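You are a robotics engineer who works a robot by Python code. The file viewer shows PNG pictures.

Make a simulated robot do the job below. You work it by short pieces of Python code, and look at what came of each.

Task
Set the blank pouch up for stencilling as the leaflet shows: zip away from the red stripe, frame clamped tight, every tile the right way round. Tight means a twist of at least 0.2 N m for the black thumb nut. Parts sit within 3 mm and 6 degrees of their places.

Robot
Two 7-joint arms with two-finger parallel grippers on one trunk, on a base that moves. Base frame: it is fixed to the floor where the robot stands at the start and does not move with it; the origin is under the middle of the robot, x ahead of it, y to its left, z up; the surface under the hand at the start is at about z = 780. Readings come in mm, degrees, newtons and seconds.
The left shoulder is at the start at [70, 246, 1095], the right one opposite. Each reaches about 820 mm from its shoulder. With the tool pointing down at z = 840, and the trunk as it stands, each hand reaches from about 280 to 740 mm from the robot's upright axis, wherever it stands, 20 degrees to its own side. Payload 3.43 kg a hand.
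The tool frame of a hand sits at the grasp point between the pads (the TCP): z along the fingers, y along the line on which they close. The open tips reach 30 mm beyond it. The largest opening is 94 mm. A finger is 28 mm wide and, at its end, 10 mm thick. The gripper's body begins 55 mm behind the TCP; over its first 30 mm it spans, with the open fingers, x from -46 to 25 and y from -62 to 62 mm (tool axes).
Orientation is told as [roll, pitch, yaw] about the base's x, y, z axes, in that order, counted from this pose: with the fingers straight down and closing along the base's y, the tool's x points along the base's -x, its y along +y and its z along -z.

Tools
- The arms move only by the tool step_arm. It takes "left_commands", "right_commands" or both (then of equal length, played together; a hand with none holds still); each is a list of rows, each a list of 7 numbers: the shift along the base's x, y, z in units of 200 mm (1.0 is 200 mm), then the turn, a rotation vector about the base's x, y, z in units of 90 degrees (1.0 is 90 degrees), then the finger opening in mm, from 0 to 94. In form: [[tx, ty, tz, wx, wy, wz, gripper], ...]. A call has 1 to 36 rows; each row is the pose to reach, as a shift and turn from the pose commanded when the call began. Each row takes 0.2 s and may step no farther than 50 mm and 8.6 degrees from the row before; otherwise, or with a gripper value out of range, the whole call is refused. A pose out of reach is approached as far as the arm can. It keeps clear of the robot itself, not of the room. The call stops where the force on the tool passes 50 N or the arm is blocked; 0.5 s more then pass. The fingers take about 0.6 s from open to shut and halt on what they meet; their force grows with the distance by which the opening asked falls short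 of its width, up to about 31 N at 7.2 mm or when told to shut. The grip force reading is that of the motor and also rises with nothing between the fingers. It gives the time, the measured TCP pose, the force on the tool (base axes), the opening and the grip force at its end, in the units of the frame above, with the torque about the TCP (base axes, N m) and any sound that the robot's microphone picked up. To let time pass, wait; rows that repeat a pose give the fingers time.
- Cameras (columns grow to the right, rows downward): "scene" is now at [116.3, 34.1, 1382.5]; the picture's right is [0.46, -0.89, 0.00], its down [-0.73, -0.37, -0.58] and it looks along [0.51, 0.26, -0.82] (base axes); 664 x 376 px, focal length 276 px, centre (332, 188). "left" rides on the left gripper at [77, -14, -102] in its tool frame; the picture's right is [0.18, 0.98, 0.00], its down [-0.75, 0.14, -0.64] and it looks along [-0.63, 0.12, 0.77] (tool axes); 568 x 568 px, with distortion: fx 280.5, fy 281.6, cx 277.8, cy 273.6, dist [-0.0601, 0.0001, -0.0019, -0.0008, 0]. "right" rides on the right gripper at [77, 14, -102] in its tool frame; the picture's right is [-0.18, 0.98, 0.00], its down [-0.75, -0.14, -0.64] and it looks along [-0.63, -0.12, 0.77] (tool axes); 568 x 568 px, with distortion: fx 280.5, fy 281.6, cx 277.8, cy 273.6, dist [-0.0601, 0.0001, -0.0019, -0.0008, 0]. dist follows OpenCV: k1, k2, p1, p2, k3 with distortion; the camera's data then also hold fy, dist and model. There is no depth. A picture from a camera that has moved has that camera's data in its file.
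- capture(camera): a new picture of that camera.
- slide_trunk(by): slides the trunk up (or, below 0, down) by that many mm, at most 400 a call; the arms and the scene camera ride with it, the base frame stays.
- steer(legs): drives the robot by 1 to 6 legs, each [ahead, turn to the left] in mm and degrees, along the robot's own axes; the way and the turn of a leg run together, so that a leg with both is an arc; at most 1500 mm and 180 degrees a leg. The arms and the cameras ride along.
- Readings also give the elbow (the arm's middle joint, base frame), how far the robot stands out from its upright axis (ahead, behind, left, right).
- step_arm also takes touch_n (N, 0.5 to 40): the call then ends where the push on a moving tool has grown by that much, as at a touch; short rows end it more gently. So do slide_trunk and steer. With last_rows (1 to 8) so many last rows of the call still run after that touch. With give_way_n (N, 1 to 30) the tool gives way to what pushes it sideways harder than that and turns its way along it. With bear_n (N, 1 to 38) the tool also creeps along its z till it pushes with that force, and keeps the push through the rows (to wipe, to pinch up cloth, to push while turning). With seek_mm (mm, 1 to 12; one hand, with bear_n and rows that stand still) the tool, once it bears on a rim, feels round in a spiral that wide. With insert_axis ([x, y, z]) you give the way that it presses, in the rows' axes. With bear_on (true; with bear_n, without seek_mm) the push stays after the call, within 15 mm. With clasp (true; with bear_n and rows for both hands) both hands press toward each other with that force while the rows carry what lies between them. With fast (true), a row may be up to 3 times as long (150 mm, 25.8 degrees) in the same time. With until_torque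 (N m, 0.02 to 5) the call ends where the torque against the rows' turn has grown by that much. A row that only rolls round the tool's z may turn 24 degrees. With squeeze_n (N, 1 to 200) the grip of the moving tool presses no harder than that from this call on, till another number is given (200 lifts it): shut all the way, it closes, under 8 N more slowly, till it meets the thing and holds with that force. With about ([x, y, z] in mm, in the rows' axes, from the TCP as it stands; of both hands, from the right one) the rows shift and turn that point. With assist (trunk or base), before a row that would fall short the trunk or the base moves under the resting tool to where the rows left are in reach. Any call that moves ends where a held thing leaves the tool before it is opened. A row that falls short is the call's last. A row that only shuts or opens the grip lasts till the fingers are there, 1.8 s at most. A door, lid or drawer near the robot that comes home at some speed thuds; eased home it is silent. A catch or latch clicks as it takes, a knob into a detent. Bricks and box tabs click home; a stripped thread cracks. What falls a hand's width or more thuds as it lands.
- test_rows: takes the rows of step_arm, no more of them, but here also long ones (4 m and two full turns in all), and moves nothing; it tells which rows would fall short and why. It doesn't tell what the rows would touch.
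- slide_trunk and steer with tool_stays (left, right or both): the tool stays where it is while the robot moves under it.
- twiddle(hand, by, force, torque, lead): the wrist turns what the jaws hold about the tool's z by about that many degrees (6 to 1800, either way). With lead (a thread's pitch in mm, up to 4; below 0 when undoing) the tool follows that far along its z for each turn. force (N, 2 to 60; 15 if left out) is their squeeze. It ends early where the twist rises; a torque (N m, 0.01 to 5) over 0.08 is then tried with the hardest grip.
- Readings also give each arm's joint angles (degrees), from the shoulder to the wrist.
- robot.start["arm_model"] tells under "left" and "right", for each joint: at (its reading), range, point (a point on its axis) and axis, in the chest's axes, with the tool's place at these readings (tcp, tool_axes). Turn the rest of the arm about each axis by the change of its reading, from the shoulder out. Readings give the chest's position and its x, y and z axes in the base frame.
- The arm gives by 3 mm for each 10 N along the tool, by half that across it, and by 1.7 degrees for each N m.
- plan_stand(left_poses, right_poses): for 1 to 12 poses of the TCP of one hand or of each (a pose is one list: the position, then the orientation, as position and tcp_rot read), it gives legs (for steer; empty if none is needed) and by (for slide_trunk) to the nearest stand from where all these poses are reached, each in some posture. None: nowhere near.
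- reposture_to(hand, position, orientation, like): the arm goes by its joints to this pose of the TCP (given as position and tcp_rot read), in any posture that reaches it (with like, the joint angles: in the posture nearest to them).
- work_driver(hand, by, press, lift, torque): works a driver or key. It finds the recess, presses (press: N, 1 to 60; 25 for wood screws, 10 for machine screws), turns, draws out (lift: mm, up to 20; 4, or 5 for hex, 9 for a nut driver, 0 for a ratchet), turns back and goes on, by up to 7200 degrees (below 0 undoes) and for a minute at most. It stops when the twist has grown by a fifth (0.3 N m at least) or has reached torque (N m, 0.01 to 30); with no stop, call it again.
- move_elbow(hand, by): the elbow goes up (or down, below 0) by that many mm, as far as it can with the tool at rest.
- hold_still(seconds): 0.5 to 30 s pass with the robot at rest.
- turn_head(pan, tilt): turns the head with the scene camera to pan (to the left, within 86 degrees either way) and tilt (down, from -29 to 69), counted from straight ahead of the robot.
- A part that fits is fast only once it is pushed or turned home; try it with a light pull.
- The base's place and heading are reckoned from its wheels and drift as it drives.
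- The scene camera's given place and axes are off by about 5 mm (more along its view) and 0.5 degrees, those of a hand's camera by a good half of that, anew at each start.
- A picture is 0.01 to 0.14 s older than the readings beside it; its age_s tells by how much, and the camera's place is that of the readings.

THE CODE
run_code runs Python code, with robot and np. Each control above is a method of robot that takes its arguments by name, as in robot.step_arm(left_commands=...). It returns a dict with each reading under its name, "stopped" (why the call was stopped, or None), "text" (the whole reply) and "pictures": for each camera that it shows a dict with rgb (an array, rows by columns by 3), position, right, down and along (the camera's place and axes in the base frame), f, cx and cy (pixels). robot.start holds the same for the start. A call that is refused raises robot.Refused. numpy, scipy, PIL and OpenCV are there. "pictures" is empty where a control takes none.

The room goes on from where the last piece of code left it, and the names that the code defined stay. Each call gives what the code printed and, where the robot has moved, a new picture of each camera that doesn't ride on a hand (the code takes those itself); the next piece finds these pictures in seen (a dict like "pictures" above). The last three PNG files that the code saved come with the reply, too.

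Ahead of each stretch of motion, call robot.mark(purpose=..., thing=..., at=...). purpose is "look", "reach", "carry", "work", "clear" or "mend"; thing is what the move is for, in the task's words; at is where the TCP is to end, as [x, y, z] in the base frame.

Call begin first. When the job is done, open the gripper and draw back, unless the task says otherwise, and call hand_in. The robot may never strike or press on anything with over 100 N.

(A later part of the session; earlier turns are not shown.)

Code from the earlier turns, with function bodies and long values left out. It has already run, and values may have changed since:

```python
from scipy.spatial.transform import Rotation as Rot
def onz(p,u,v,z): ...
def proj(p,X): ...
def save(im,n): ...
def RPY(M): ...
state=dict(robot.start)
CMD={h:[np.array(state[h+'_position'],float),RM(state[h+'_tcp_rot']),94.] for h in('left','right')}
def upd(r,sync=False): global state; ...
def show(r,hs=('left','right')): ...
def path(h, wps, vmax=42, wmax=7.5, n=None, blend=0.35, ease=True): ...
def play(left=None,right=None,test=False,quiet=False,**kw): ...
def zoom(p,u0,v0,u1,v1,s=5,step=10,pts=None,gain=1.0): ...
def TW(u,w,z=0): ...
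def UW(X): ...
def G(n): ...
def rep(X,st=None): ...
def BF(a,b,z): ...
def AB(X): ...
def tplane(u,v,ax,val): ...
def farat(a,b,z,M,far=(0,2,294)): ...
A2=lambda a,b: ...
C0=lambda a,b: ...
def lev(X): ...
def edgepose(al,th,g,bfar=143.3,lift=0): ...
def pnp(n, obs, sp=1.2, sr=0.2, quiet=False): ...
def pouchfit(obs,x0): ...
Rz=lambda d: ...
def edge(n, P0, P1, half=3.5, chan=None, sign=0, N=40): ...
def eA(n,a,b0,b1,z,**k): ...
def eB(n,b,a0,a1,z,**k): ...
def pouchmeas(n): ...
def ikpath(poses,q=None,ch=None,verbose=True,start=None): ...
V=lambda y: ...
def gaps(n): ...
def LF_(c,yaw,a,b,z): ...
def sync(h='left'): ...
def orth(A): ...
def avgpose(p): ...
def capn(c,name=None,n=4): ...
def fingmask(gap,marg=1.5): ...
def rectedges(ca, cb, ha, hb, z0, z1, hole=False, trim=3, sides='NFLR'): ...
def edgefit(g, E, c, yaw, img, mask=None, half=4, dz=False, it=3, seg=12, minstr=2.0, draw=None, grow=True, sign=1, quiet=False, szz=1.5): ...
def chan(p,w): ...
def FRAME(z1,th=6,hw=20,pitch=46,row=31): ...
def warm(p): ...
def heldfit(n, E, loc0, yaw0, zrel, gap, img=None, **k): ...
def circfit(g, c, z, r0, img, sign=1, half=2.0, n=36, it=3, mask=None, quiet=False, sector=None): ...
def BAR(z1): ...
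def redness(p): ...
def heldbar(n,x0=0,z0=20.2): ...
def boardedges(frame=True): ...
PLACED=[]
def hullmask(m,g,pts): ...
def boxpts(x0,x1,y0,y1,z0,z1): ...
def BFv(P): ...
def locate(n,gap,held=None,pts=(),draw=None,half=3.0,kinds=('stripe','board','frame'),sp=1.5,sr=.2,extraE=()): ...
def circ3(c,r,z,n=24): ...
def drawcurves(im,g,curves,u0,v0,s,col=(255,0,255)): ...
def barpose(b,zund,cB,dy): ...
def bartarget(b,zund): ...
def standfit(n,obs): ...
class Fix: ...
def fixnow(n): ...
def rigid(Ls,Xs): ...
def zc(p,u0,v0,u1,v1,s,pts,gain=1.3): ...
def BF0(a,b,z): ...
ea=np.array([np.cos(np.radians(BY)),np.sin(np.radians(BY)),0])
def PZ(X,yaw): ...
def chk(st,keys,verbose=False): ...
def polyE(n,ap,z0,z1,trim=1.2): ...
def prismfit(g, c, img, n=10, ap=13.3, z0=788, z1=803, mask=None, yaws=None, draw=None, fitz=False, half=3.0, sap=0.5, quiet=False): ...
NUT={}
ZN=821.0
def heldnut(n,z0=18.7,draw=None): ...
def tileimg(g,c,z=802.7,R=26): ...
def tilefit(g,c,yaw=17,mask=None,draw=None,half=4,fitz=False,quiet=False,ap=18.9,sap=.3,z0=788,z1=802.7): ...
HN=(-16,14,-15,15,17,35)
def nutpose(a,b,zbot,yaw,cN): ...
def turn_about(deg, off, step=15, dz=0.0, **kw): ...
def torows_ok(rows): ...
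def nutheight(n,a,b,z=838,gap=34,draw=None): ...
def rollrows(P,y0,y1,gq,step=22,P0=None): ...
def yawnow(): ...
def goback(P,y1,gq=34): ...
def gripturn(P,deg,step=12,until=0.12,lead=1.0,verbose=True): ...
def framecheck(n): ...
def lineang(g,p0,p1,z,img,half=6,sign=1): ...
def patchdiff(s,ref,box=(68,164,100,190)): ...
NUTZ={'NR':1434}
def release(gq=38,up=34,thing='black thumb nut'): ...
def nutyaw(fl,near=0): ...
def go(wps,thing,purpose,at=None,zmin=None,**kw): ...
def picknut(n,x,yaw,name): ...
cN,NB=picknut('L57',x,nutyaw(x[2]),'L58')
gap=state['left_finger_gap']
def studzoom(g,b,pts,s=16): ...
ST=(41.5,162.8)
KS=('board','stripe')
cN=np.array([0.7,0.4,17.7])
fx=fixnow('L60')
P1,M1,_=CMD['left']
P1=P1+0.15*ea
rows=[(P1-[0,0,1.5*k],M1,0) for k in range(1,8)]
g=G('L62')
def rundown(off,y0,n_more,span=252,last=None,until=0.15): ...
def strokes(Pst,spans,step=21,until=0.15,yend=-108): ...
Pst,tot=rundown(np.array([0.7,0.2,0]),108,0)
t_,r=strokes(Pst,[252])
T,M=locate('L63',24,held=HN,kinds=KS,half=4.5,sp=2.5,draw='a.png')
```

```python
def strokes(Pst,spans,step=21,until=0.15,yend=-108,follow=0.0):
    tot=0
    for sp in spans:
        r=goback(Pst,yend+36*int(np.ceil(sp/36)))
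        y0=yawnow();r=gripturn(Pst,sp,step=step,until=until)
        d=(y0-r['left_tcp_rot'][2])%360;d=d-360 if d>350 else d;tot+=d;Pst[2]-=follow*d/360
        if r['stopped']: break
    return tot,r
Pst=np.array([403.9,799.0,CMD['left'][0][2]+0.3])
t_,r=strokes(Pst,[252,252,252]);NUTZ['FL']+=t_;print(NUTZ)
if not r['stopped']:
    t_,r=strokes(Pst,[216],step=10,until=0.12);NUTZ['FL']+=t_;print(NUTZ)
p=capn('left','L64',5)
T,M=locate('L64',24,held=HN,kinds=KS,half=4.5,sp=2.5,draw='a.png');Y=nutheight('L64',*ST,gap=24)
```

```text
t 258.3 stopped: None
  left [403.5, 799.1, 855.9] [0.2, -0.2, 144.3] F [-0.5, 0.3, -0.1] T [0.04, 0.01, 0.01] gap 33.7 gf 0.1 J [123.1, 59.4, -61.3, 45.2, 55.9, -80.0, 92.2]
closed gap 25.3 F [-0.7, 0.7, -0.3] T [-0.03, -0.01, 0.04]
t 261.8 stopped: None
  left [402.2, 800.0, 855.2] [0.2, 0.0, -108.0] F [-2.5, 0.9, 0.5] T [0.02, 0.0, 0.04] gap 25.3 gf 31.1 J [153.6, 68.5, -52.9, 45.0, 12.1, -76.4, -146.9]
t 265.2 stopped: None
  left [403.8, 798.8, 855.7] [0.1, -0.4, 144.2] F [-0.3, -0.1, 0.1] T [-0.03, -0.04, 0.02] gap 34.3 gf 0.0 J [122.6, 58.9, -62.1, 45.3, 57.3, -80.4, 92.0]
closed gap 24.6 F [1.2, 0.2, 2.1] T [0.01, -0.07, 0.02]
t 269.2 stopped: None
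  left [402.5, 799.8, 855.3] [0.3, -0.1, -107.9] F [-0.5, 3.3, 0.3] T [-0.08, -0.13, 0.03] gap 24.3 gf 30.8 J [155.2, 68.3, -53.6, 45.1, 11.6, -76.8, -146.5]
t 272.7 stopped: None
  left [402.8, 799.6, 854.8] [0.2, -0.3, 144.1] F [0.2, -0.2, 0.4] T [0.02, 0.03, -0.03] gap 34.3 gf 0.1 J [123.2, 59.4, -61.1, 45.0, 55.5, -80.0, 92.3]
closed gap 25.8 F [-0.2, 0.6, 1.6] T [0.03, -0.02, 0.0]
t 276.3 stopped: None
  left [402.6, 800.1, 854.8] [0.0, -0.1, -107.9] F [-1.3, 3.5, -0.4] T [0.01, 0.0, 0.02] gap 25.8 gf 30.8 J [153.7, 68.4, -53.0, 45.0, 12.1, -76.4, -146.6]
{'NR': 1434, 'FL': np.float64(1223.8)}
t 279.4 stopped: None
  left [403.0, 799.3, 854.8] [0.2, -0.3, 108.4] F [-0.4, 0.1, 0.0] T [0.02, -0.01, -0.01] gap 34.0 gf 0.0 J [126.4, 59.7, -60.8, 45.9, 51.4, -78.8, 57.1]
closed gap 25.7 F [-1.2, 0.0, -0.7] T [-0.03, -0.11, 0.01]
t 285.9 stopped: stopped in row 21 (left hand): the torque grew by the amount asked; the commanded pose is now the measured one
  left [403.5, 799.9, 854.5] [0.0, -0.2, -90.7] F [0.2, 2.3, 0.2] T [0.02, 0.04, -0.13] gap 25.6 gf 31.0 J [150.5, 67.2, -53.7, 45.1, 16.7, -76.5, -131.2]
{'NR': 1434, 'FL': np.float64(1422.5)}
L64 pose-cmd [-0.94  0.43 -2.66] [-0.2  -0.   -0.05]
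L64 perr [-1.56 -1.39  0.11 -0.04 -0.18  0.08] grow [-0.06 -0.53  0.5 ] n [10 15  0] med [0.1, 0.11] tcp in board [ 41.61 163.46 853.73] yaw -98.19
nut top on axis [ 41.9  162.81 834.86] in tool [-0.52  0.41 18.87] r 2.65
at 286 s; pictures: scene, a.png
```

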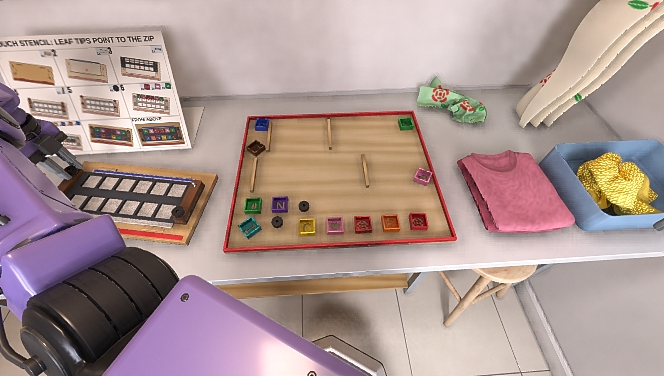

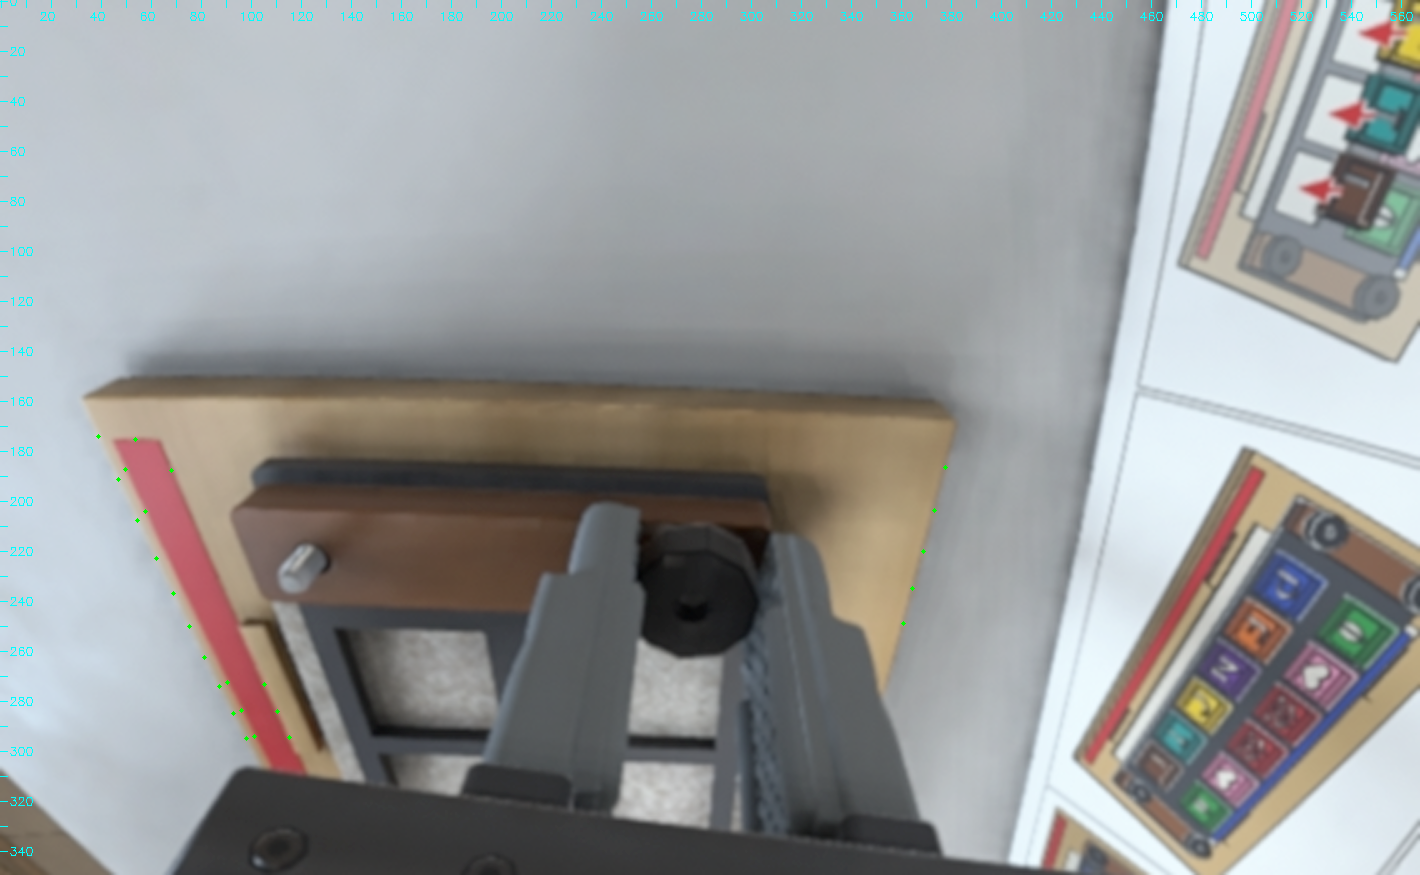

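```python
upd(r,True);sync()
c=robot.capture(camera='left');print([k for k in c if k!='pictures'])
def meantq(n=8):
    a=[]
    for _ in range(n):
        c=robot.capture(camera='scene');a.append(np.r_[c['left_force'],c['left_torque']])
    return np.mean(a,0),np.std(a,0),c['time_s']
try: print(meantq())
except Exception as e: print(e)
```

```text
['stopped', 'text', 'taken']
'left_force'
at 286 s; pictures: none, as the robot has not moved
```

```python
def tighten(maxdeg=33,step=3,until=0.35,**kw):
    P0,M0,_=CMD['left'];y0=state['left_tcp_rot'][2];n=int(maxdeg/step)
    rows=[[0,0,0,0,0,-step*k/90,0] for k in range(1,n+1)]
    r=robot.step_arm(left_commands=rows,until_torque=until,**kw);upd(r,True);sync()
    print('turned',round((y0-r['left_tcp_rot'][2]+180)%360-180,1));show(r,['left']);return r
r=tighten()
p=capn('left','L65',5)
T,M=locate('L65',25,held=HN,kinds=KS,half=4.5,sp=2.5,sr=.5)
```

```text
turned 32.3
t 289.7 stopped: None
  left [403.4, 799.7, 854.6] [0.1, -0.3, -123.0] F [2.6, 0.0, -0.1] T [-0.01, 0.15, 0.19] gap 24.3 gf 31.0 J [156.0, 68.8, -53.1, 45.1, 9.9, -76.9, -160.7]
L65 pose-cmd [-0.36 -0.23  0.07] [ 0.11 -0.02  0.12]
L65 perr [-1.89  0.21  0.73 -0.1   0.07 -0.4 ] grow [ 0.12 -0.12  0.5 ] n [ 2 20  0] med [0.18, 0.04] tcp in board [ 41.69 162.84 853.98] yaw -129.8
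at 290 s; pictures: scene
```

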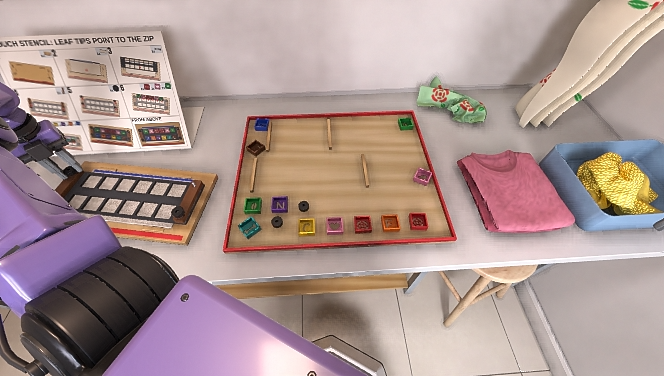

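```python
PLACED.append((27,57,148,178,820,838))
STUD={'NR':np.array([359.7,466.1,854.3]),'FL':np.array([403.2,799.6,854.6])}
r=release()
X=np.r_[NUT['n2'][:2],ZN];yaw=nutyaw(NUT['n2'][2],15);print(yaw)
H=rep(X+[0,0,29])
r=go([(rep(TW(570,450,897)),V(-65),44),(rep(TW(520,200,893)),V(-5),44),(H+[0,6,12],V(yaw),42),(H,V(yaw),42)],'black thumb nut','reach',at=rep(X),zmin=848,vmax=46,wmax=8.2)
p=capn('left','L66',5);g=G('L66')
x=prismfit(g,X,chan(g,[1,0,0]),ap=12.55,z0=792.3,mask=fingmask(42),draw='b.png',half=4)
save(zoom(p,0,0,568,350,2.4,gain=1.4),'a.png')
```

```text
19.799999999999997
t 296.5 stopped: None
  left [463.0, 197.7, 851.7] [0.2, 0.4, 19.6] F [-0.3, -0.4, 0.5] T [0.0, 0.01, 0.02] gap 42.3 gf 0.2 J [150.5, -14.1, -6.8, 126.5, 42.4, -33.9, 11.6]
L66 pose-cmd [0.27 0.15 1.44] [-0.    0.36 -0.2 ]
prism [462.93 198.79   0.83  12.6   -0.     0.42] n 96 med px 0.18
at 296 s; pictures: scene, b.png, a.png
```

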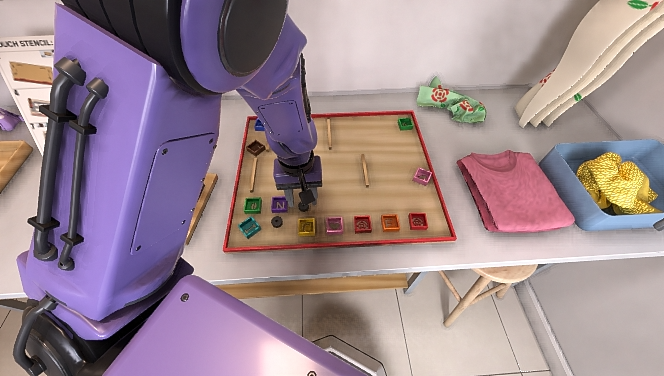

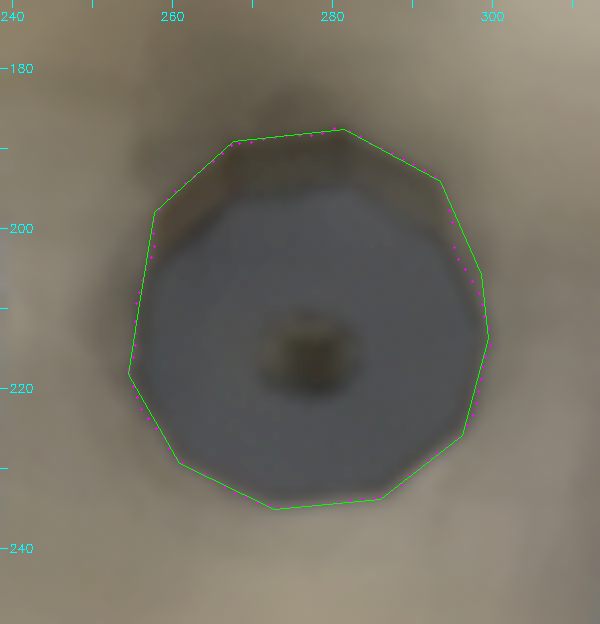

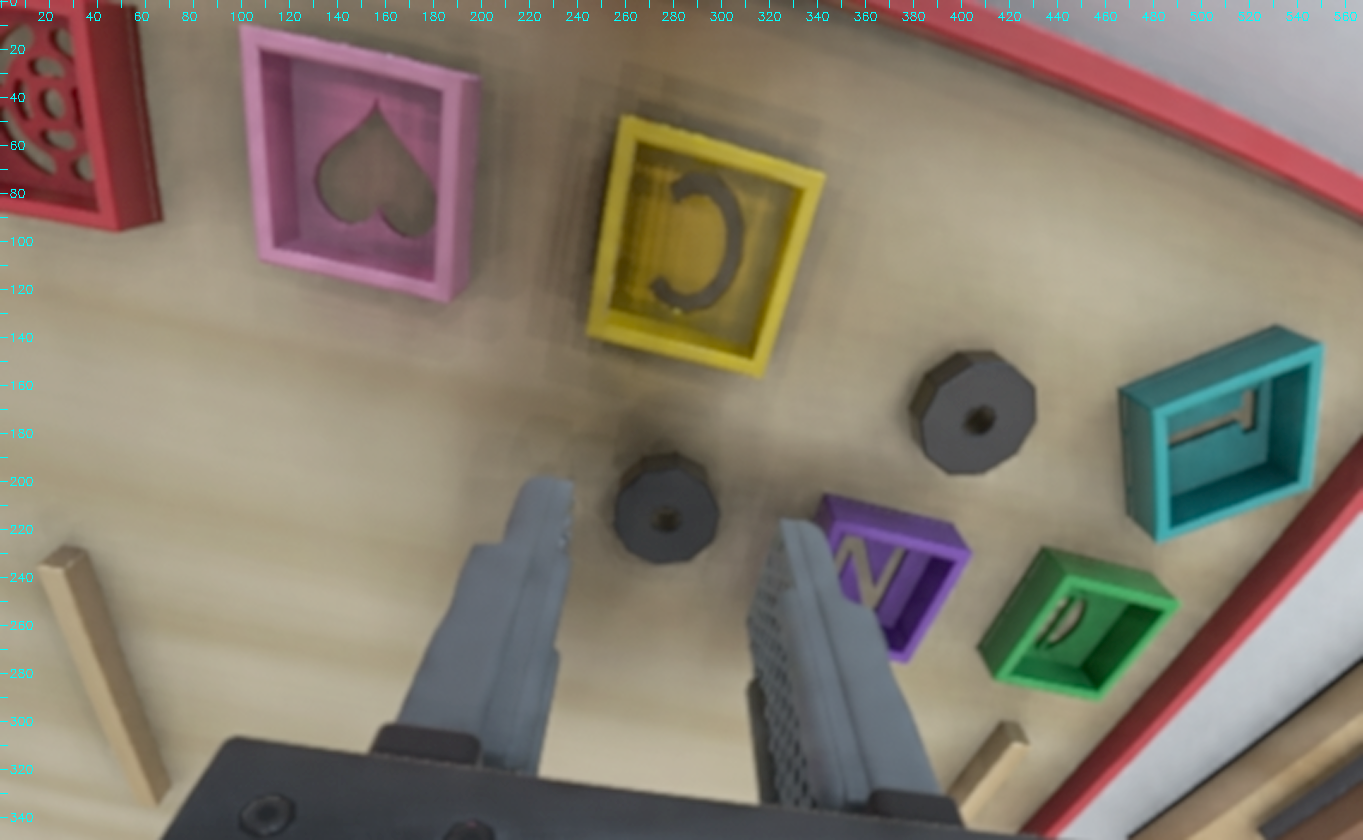

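```python
cN,NB=picknut('L66',x,nutyaw(x[2],15),'L67');print(cN,NB)
P0,M0,_=CMD['left']
robot.mark(purpose='carry',thing='black thumb nut',at=rep(BF(42,-163,857)).tolist())
r=play(left=path('left',[(P0+[0,0,30],M0,0)],vmax=22),quiet=True)
Pn,Mn=nutpose(42,-163,847,108,cN);Pn=rep(Pn)
r=go([(rep(TW(520,110,888)),V(40),0),(rep(TW(555,270,893)),V(90),0),(Pn+[0,-6,6],V(106),0),(Pn,Mn,0)],'black thumb nut','carry',at=rep(BF(42,-163,857)),zmin=850,vmax=42,wmax=8)
p=capn('left','L68',5);gap=state['left_finger_gap']
T,M=locate('L68',gap,held=HN,kinds=('frame','stripe','board'),half=4,draw='a.png',sp=2)
print(AB(T+M@[cN[0],cN[1],NB]));heldnut('L68',cN[2])
g=G('L68');pts=[proj(g,BF(a+3.2*np.cos(t),-163+3.2*np.sin(t),z)) for a in(42,) for z in(820.4,829.8) for t in np.linspace(0,6.28,20,endpoint=False)]
save(studzoom(g,-163,pts),'b.png')
```

```text
[  0.36   0.44 -30.37]
t 298.4 stopped: None
  left [463.3, 198.6, 821.3] [-0.1, -0.2, 19.1] F [0.8, 0.3, -0.4] T [0.02, 0.01, 0.0] gap 34.6 gf 0.0 J [144.9, -12.1, -5.9, 125.5, 41.9, -27.2, 8.1]
t 299.0 stopped: None
  left [463.4, 198.5, 821.2] [-0.1, -0.2, 19.1] F [-0.5, -0.7, 0.3] T [-0.01, 0.01, 0.0] gap 25.4 gf 31.3 J [144.8, -12.1, -5.9, 125.4, 41.9, -27.2, 8.1]
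L67 pose-cmd [-0.03 -0.92  1.38] [-0.01  0.17  0.02]
hole in tool [-0.9   0.54 17.76] r 3.23
[-0.9   0.54 17.76] 33.26175096127099
t 303.1 stopped: None
  left [441.8, 476.7, 881.6] [-0.2, 0.0, 107.8] F [1.3, -0.3, 0.0] T [0.03, 0.03, -0.02] gap 25.4 gf 30.9 J [143.7, 4.8, -50.7, 118.8, 52.2, -46.9, 54.2]
L68 pose-cmd [-1.67  0.49  1.74] [ 0.05 -0.11 -0.14]
L68 perr [ 0.9   0.25  1.23  0.01  0.04 -0.07] grow [-0.01 -0.32  0.29] n [ 6 22  5] med [0.19, 0.05, 0.12] tcp in board [  39.84 -162.55  881.19] yaw 100.66
[  39.22 -161.74  847.93]
hole in tool [-0.57  0.53 17.76] r 3.41
at 303 s; pictures: scene, a.png, b.png
```

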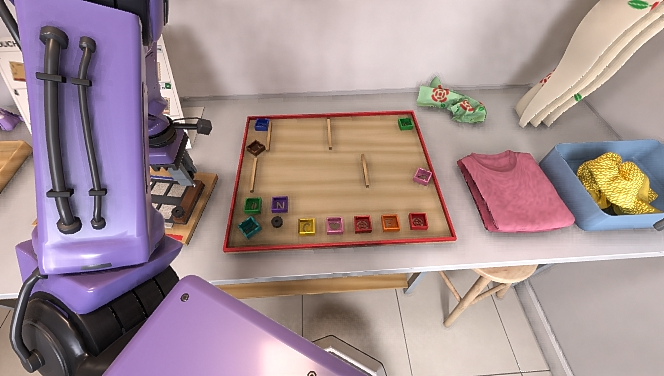

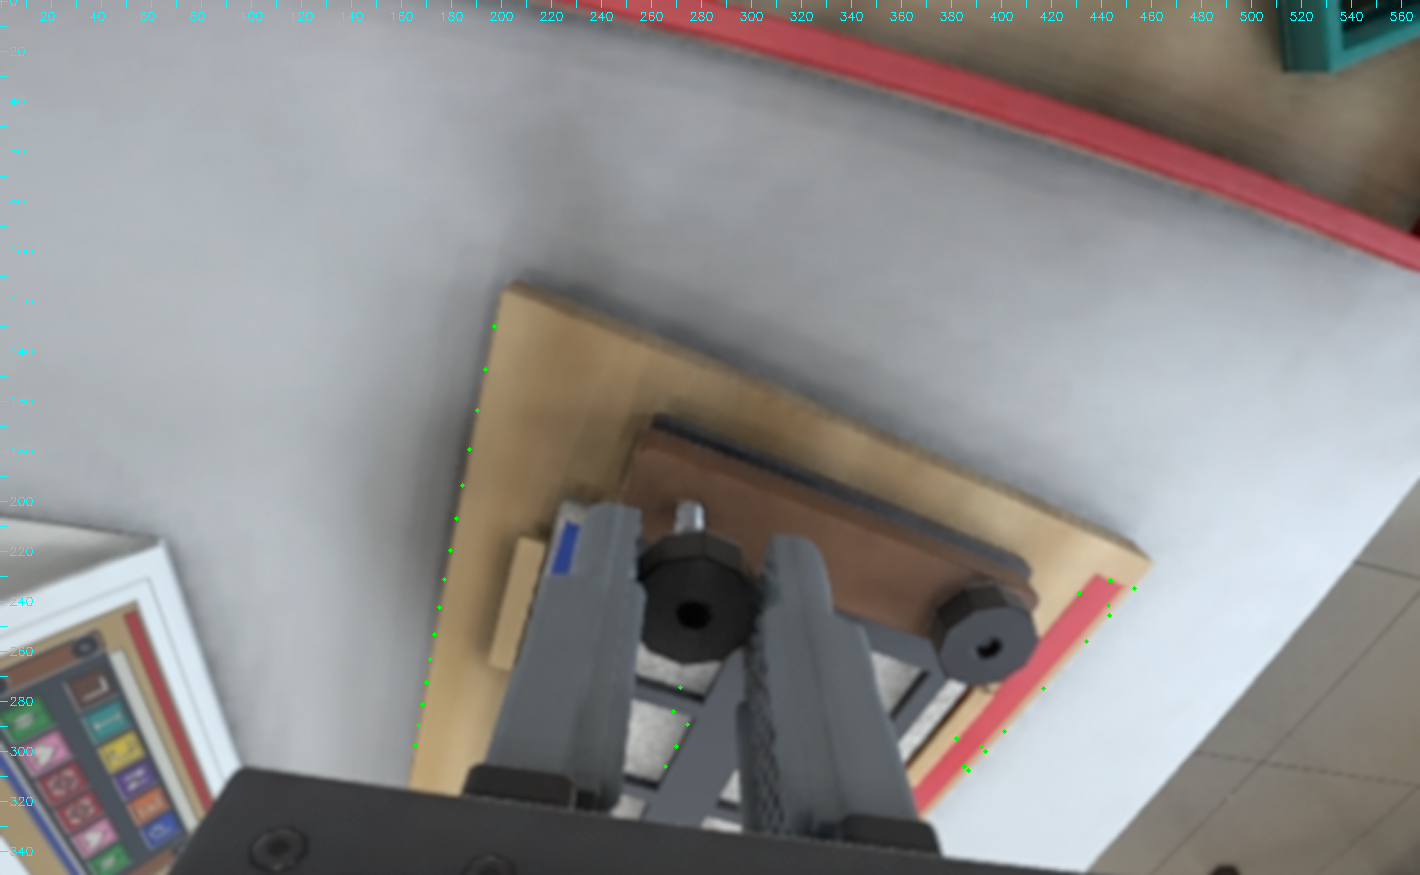

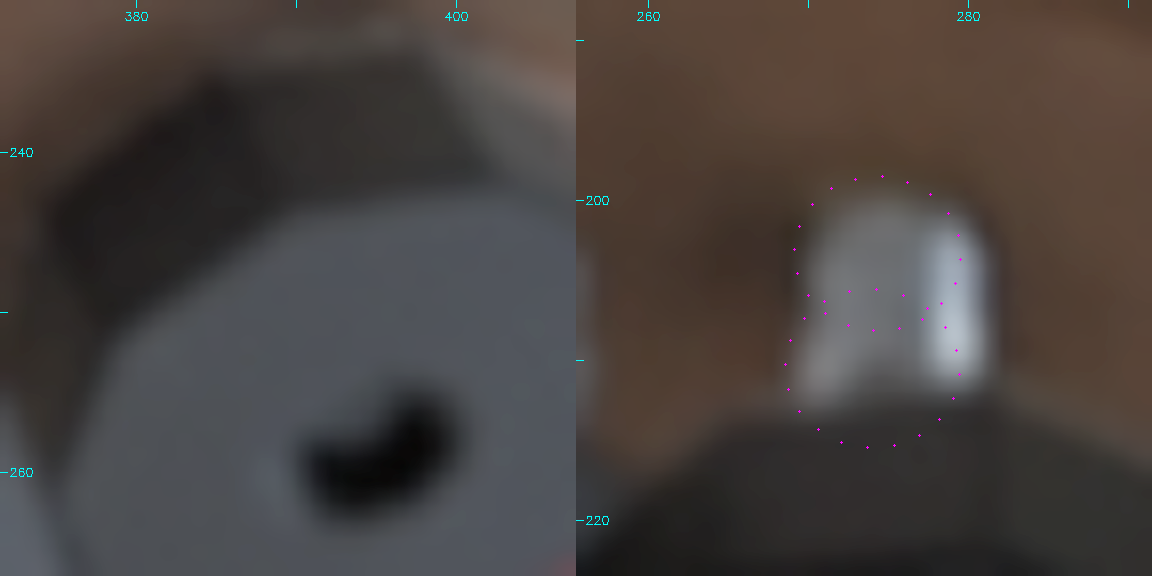

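```python
cN=np.array([-0.7,0.45,17.76]);ST=(41.55,-162.7);KS=('frame','stripe','board')
def hoverstep(n,z,yaw,name,rows=None):
    fx=fixnow(n);P1,M1=fx(*nutpose(*ST,z,yaw,cN));d=P1-CMD['left'][0];print(d);assert -20<d[2]<0.5 and np.linalg.norm(d[:2])<6
    rows=path('left',[(P1+[0,0,5],M1,0),(P1,M1,0)],vmax=7) if d[2]<-8 else [(P1,M1,0)]
    r=play(left=rows,touch_n=3.5);p=capn('left',name,5)
    T,M=locate(name,gap,held=HN,kinds=KS,half=4,sp=2.5);c=AB(T+M@[cN[0],cN[1],NB]);print('nut bottom',c,RPY(M));return c
c=hoverstep('L68',832.0,108,'L69')
```

```text
[  2.36  -0.46 -15.93]
t 304.4 stopped: None
  left [445.7, 474.9, 865.1] [-0.2, 0.0, 107.8] F [0.3, 0.1, 0.4] T [0.0, 0.0, -0.01] gap 25.4 gf 31.2 J [141.4, 6.2, -49.3, 118.1, 53.9, -44.8, 52.4]
L69 pose-cmd [-0.84 -0.24  1.12] [ 0.1  -0.27 -0.24]
L69 perr [ 0.48  1.52  1.45  0.09  0.1  -0.14] grow [-0.09 -0.37  0.39] n [ 7 17 11] med [0.11, 0.05, 0.14] tcp in board [  42.77 -163.11  865.18] yaw 100.76
nut bottom [  42.31 -162.53  831.92] [ -0.19   0.08 107.99]
at 304 s; pictures: scene
```

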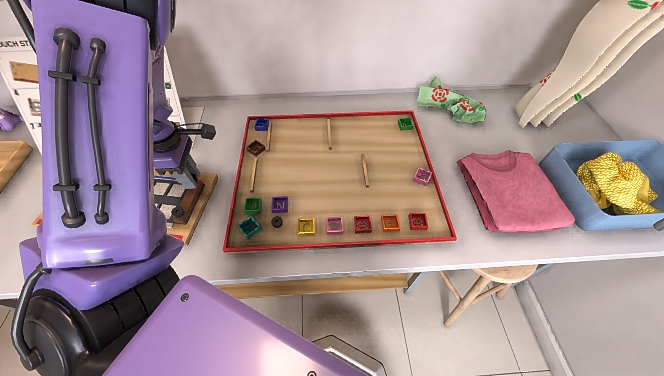

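```python
def seatnut(n,yaw,name):
    fx=fixnow(n);P1,M1=fx(*nutpose(*ST,831.2,yaw,cN));d=P1-CMD['left'][0];print(d);assert -3<d[2]<1 and np.linalg.norm(d[:2])<2
    rows=[(P1-[0,0,1.5*k],M1,0) for k in range(0,9)]
    import io,contextlib
    with contextlib.redirect_stdout(io.StringIO()): r=play(left=rows,touch_n=3.5,quiet=True)
    show(r,['left']);p=capn('left',name,5)
    T,M=locate(name,gap,held=HN,kinds=KS,half=4,sp=2.5);c=AB(T+M@[cN[0],cN[1],NB]);print('nut bottom',c,RPY(M));heldnut(name,cN[2]);return c
c=seatnut('L69',108,'L70')
```

```text
[-0.62 -0.28 -0.72]
t 305.8 stopped: stopped in row 4 (left hand): the force on the tool changed by as much as was asked; the commanded pose now lies on the row's line, as far along as the tool got
  left [443.4, 475.3, 863.0] [-0.2, -0.1, 107.8] F [-1.4, 0.7, 0.8] T [0.03, 0.01, -0.01] gap 25.4 gf 30.7 J [141.3, 6.3, -49.2, 118.2, 53.8, -44.4, 52.2]
L70 pose-cmd [ 0.35 -0.43  0.62] [0.01 0.01 0.05]
L70 perr [ 0.23  1.17  1.55  0.06  0.12 -0.18] grow [-0.09 -0.28  0.4 ] n [ 6 17 12] med [0.26, 0.05, 0.06] tcp in board [  41.89 -163.02  863.08] yaw 100.78
nut bottom [  41.44 -162.36  829.82] [ -0.23  -0.05 108.01]
hole in tool [-0.56  0.58 17.76] r 3.41
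at 306 s; pictures: scene
```

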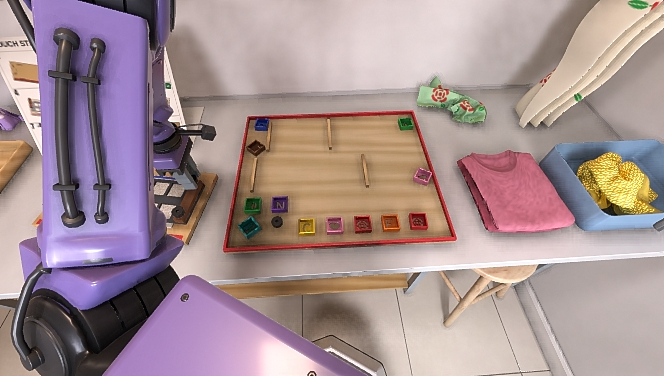

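```python
P0,M0,_=CMD['left']
d=np.array([-0.3,0.6,0])
rows=[[*(d/200),0,0,0,0]]*2
try:
    r=robot.step_arm(left_commands=[[0,0,0,0,0,0,0]]*2,bear_n=5,seek_mm=2)
except robot.Refused as e: print(e)
upd(r,True);sync();print(r['text'][:330],r['text'][-420:])
p=capn('left','L71',5)
T,M=locate('L71',gap,held=HN,kinds=KS,half=4,sp=2.5);c=AB(T+M@[cN[0],cN[1],NB]);print('nut bottom',c,RPY(M));heldnut('L71',cN[2])
```

```text
time_s: 309.9
left_position: [442.9, 475.2, 857.0]
left_tcp_rot: [0.2, 0.0, 107.8]
left_force: [-0.1, 0.7, 0.7]
left_mean force: [-0.57, 1.88, 3.18]
left_torque: [0.06, -0.01, 0.0]
left_finger_gap: 25.4
left_grip_force: 31.4
left_joint angles: [140.7, 7.4, -48.7, 117.9, 53.7, -43.6, 51.6]
left_elbow: [341.1, 279.8, 1298.4]
right [-0.7, 1.0, -6.9]
trunk travel left (down, up): [-672.0, 168.0]
robot x, y, heading: [12.0, 34.6, -12.5]
stands out: [492.0, 272.0, 573.0, 579.0]
chest position: [15.3, 39.7, 1092.0]
chest axes: [[0.9756, -0.2195, -0.0001], [0.2195, 0.9756, 0.0], [0.0001, 0.0, 1.0]]
head pan, tilt: [27.2, 54.8]
stopped in row 2 (left hand): it sank and bears again, or is held from two sides; the commanded pose is now the measured one
L71 pose-cmd [-0.01  0.09 -0.25] [-0.01 -0.03 -0.02]
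L71 perr [-0.1   1.41  2.04  0.09  0.05 -0.19] grow [-0.17 -0.36  0.39] n [ 6 17 11] med [0.31, 0.05, 0.05] tcp in board [  41.63 -161.9   856.07] yaw 100.68
nut bottom [  41.02 -161.36  822.8 ] [  0.07   0.09 107.9 ]
hole in tool [-0.52  0.63 17.76] r 3.45
at 310 s; pictures: scene
```

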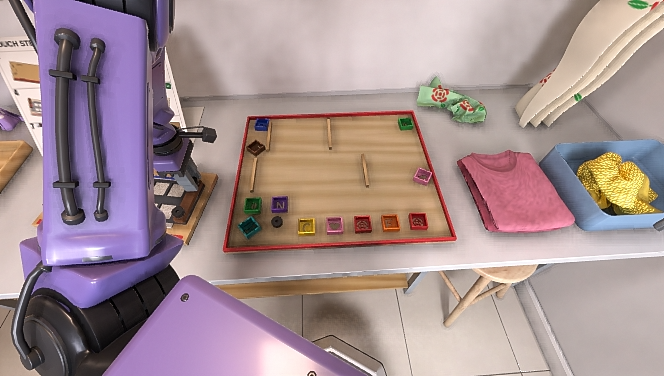

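```python
def strokes(Pt,spans,step=21,until=0.15,yend=-108,y1=None):
    # Pt: wanted measured TCP place
    global Pcmd
    tot=0
    for sp in spans:
        r=goback(Pcmd,(yend+36*int(np.ceil(sp/36))) if y1 is None else y1)
        e=Pt-np.array(r['left_position']);Pcmd=Pcmd+np.clip(e*[.4,.4,.7],-2,2)
        y0=yawnow();r=gripturn(Pcmd,sp,step=step,until=until)
        d=(y0-r['left_tcp_rot'][2])%360;d=d-360 if d>350 else d;tot+=d
        if r['stopped']: upd(r,True);sync();Pcmd=CMD['left'][0].copy();break
    return tot,r
Pst,tot=rundown(np.array([-0.6,0.2,0]),108,0);NUTZ['FR']=tot
Pt=np.r_[Pst[:2],854.6];Pcmd=np.r_[Pst[:2],CMD['left'][0][2]]
t_,r=strokes(Pt,[252]);NUTZ['FR']+=t_;print(NUTZ)
p=capn('left','L72',5)
T,M=locate('L72',25,held=HN,kinds=KS,half=4,sp=2.5);Y=nutheight('L72',*ST,gap=25)
```

```text
t 312.9 stopped: None
  left [443.2, 475.6, 855.3] [0.2, -0.1, -108.6] F [0.0, -2.2, 1.7] T [-0.05, 0.01, 0.02] gap 25.3 gf 30.6 J [170.9, 36.8, -41.2, 117.7, -25.5, -40.6, -104.9]
stud axis [442.86 475.34 855.9 ]
t 316.3 stopped: None
  left [441.4, 476.8, 854.1] [0.3, 0.0, 144.4] F [-0.3, 1.2, 1.0] T [-0.01, -0.02, -0.01] gap 34.3 gf 0.0 J [133.2, 1.7, -52.7, 118.0, 68.9, -50.8, 81.2]
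closed gap 24.4 F [-2.8, 0.8, 0.1] T [0.01, 0.03, 0.01]
t 320.2 stopped: None
  left [443.3, 474.0, 854.7] [-0.4, 0.1, -107.5] F [-0.6, -0.9, -0.1] T [0.16, 0.12, 0.04] gap 24.2 gf 30.8 J [162.8, 29.3, -41.1, 118.1, -9.5, -35.6, -117.8]
{'NR': 1434, 'FL': np.float64(1422.5), 'FR': np.float64(467.5)}
L72 pose-cmd [-1.04  0.22 -1.7 ] [0.23 0.2  0.52]
L72 perr [-2.88  0.22 -0.48  0.25  0.63  0.11] grow [-0.15 -0.26  0.59] n [13 16 44] med [0.5, 0.21, 0.28] tcp in board [  40.36 -163.32  854.35] yaw -114.43
nut top on axis [  40.67 -162.47  838.31] in tool [ 0.76 -0.14 16.05] r 3.28
at 320 s; pictures: scene
```

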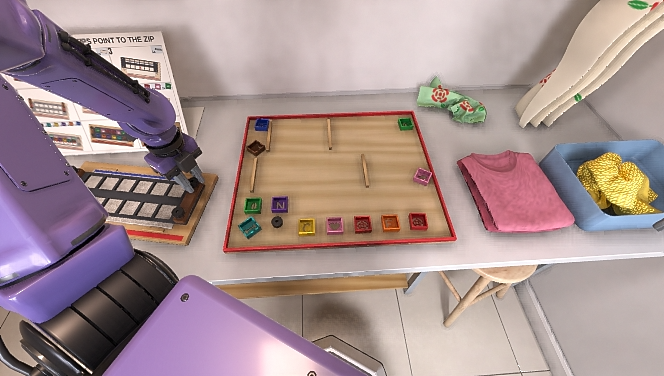

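```python
t_,r=strokes(Pt,[252,252,252]);NUTZ['FR']+=t_;print(NUTZ)
if not r['stopped']:
    t_,r=strokes(Pt,[252],step=10,until=0.14);NUTZ['FR']+=t_;print(NUTZ)
p=capn('left','L73',5)
T,M=locate('L73',25,held=HN,kinds=KS,half=4,sp=2.5,draw='a.png');Y=nutheight('L73',*ST,gap=25)
```

```text
t 323.4 stopped: None
  left [442.2, 475.4, 856.5] [0.3, 0.0, 144.7] F [-0.1, -0.9, 0.0] T [0.0, 0.0, 0.01] gap 34.3 gf 0.1 J [131.4, 0.3, -53.7, 117.9, 72.0, -53.0, 80.8]
closed gap 25.9 F [0.5, 1.4, 1.8] T [-0.02, -0.05, 0.01]
t 327.2 stopped: None
  left [443.1, 474.4, 854.9] [0.1, 0.4, -107.9] F [-2.0, 1.5, 1.9] T [0.05, -0.16, 0.02] gap 25.9 gf 31.2 J [162.4, 28.6, -41.4, 118.3, -7.7, -34.9, -120.1]
t 330.6 stopped: None
  left [444.0, 475.7, 854.9] [0.1, 0.0, 144.5] F [0.2, 0.1, -0.5] T [0.03, 0.0, 0.01] gap 33.8 gf 0.1 J [130.8, 0.0, -53.8, 117.9, 73.0, -53.0, 80.0]
closed gap 24.8 F [1.2, -0.5, 0.6] T [-0.04, 0.04, -0.01]
t 334.6 stopped: None
  left [443.3, 475.1, 853.7] [-0.3, 0.2, -107.7] F [-0.6, 1.0, 1.2] T [0.02, -0.02, 0.02] gap 24.1 gf 31.1 J [161.7, 28.2, -41.3, 118.1, -6.5, -35.2, -120.7]
t 338.1 stopped: None
  left [442.0, 476.1, 854.2] [0.2, 0.2, 144.4] F [0.3, 0.2, -0.1] T [0.0, 0.0, 0.05] gap 34.2 gf 0.2 J [130.5, 0.1, -53.8, 117.8, 73.4, -53.4, 79.9]
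closed gap 25.7 F [-0.5, 1.2, 0.1] T [0.0, -0.01, 0.02]
t 342.2 stopped: None
  left [442.7, 475.8, 853.7] [-0.1, 0.2, -107.6] F [-0.5, -1.3, -1.1] T [0.02, 0.0, -0.06] gap 25.7 gf 31.3 J [161.4, 27.9, -41.6, 118.1, -5.3, -34.7, -122.1]
{'NR': 1434, 'FL': np.float64(1422.5), 'FR': np.float64(1222.7)}
t 346.1 stopped: None
  left [443.1, 475.1, 856.0] [0.3, 0.0, 144.2] F [-1.0, 1.1, -0.4] T [0.0, 0.0, 0.0] gap 33.6 gf 0.0 J [130.4, -0.5, -54.3, 118.0, 73.8, -54.1, 79.8]
closed gap 25.6 F [0.5, 1.0, 2.4] T [-0.01, 0.01, -0.02]
t 352.3 stopped: None
  left [442.2, 475.5, 852.9] [-0.1, 0.1, -107.3] F [3.3, 2.0, 0.2] T [-0.09, 0.08, 0.11] gap 24.2 gf 31.1 J [160.2, 26.5, -41.8, 118.3, -1.8, -34.3, -124.7]
{'NR': 1434, 'FL': np.float64(1422.5), 'FR': np.float64(1474.0)}
L73 pose-cmd [-1.32  1.45 -0.42] [ 0.19 -0.03  0.66]
L73 perr [-3.38  0.71 -0.77  0.25  1.   -0.27] grow [-0.12 -0.25  0.6 ] n [14 16 43] med [0.39, 0.24, 0.26] tcp in board [  40.49 -162.71  853.92] yaw -113.77
nut top on axis [  41.1  -162.59  836.89] in tool [ 0.18  0.36 17.04] r 2.63
at 352 s; pictures: scene, a.png
```

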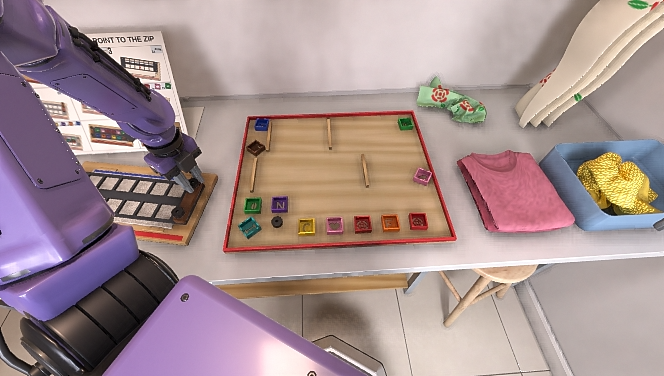

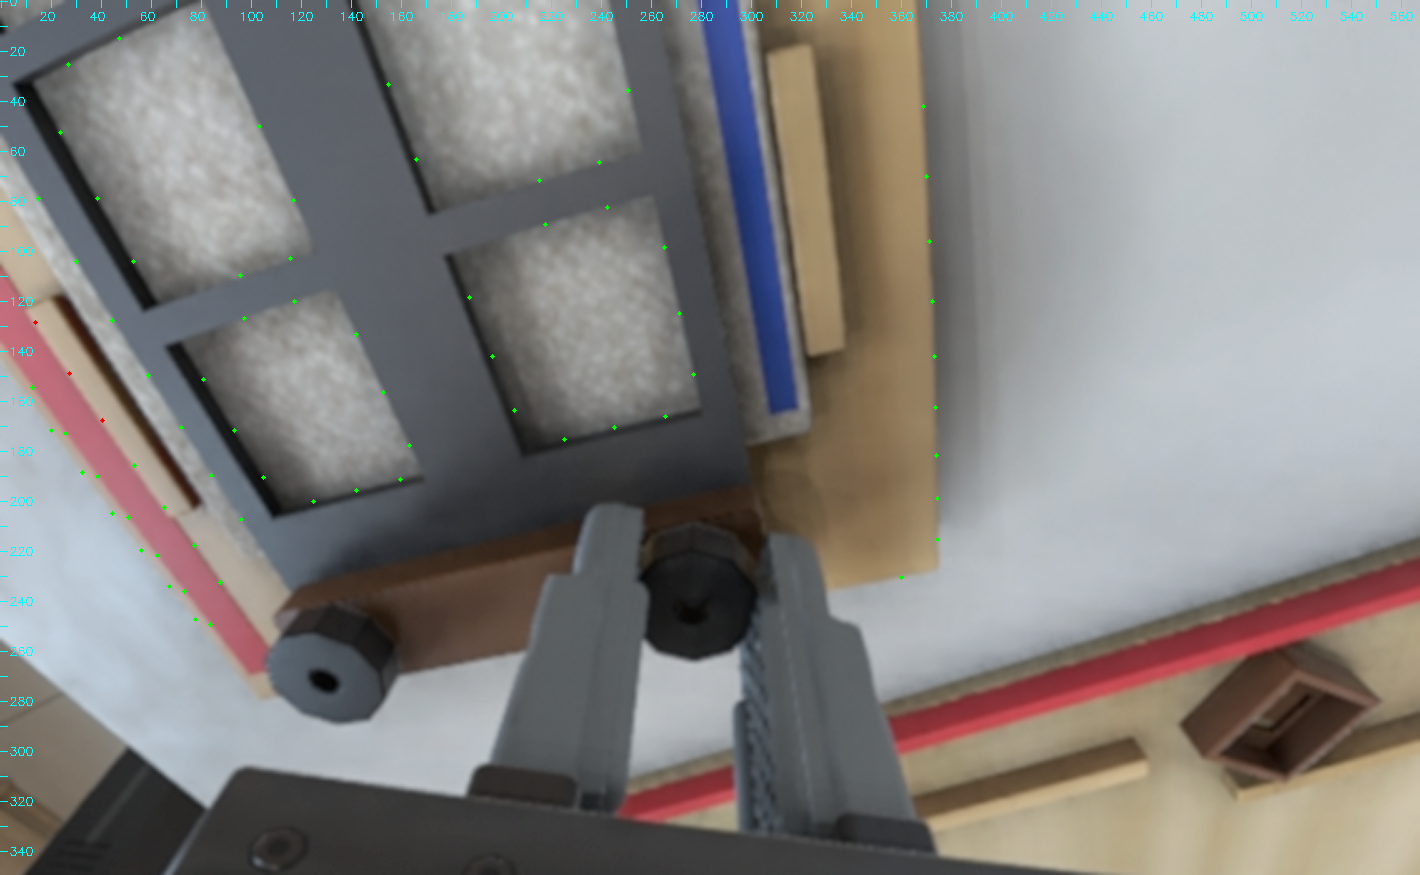

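```python
r=tighten(maxdeg=42,step=3,until=0.22)
print(r['text'][r['text'].find('left joints allow'):][:70])
```

```text
turned 37.5
t 357.4 stopped: stopped in row 14 (left hand): the torque grew by the amount asked; the commanded pose is now the measured one
  left [442.1, 475.4, 852.7] [-0.1, 0.4, -144.8] F [-0.4, -1.0, 1.2] T [0.01, 0.04, -0.28] gap 24.1 gf 30.9 J [166.6, 32.8, -41.1, 118.4, -18.5, -36.9, -147.6]
left joints allow a turn about the tool's z of: [30.0, -360.0]
trunk t
at 357 s; pictures: scene
```

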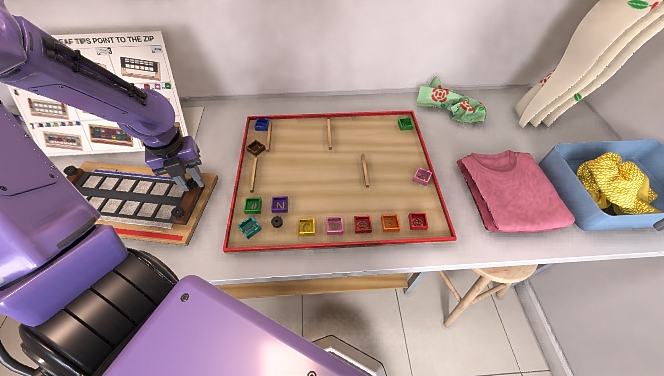

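```python
def nudge(deg=6,step=2):
    y0=state['left_tcp_rot'][2];n=int(np.ceil(deg/step))
    rows=[[0,0,0,0,0,-deg*k/n/90,0] for k in range(1,n+1)]
    r=robot.step_arm(left_commands=rows);upd(r)
    CMD['left'][1]=Rot.from_euler('z',-deg,degrees=True).as_matrix()@CMD['left'][1]
    print('turned',round((y0-r['left_tcp_rot'][2]+180)%360-180,1));show(r,['left']);return r
r=nudge(6)
p=capn('left','L74',4);T,M=locate('L74',24,held=HN,kinds=KS,half=4,sp=2.5,sr=.5)
```

```text
turned 4.6
t 358.4 stopped: None
  left [442.0, 475.4, 852.7] [-0.2, 0.4, -149.4] F [0.4, -0.7, 0.6] T [0.09, -0.04, 0.37] gap 24.1 gf 30.1 J [167.4, 33.6, -41.0, 118.4, -20.5, -37.4, -150.5]
L74 pose-cmd [-0.34  0.06 -0.05] [0.11 0.04 1.38]
L74 perr [-2.83  1.81 -0.61  0.51  0.67 -0.15] grow [-0.1  -0.36  0.45] n [16  9 74] med [0.25, 0.12, 0.45] tcp in board [  40.2  -162.55  853.98] yaw -156.15
at 358 s; pictures: scene
```

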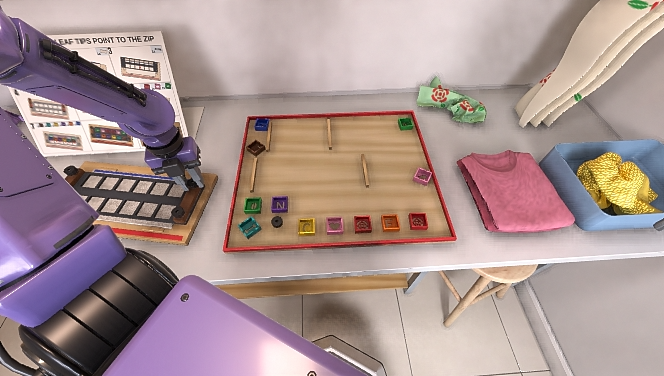

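```python
PLACED.append((27,57,-178,-148,820,838));STUD['FR']=np.array([442.4,475.4,854.0]);FRyaw=-149.4
upd(r,True);sync()
r=release()
X=np.r_[NUT['n1'][:2],ZN];yaw=nutyaw(NUT['n1'][2],15);print(yaw)
H=rep(X+[0,0,29])
r=go([(rep(TW(525,230,890)),V(-75),42),(rep(TW(470,125,872)),V(5),40),(H,V(yaw),40)],'black thumb nut','reach',at=rep(X),zmin=848,vmax=40,wmax=8.2)
p=capn('left','L75',5);g=G('L75')
x=prismfit(g,X,chan(g,[1,0,0]),ap=12.55,z0=792.3,mask=fingmask(40),draw='b.png',half=4)
save(zoom(p,0,0,568,350,2.4,gain=1.4),'a.png')
```

```text
14.975926576863834
t 365.0 stopped: None
  left [407.9, 247.3, 851.4] [0.3, 0.2, 14.2] F [-0.3, 0.2, -0.3] T [-0.01, -0.01, 0.03] gap 39.6 gf 0.0 J [155.3, -13.2, -12.0, 139.2, 50.2, -28.7, -11.9]
L75 pose-cmd [ 0.31 -0.26  1.86] [ 0.25  0.3  -0.84]
prism [405.11 247.06  32.48  12.6    0.    -0.13] n 93 med px 0.14
at 365 s; pictures: scene, b.png, a.png
```

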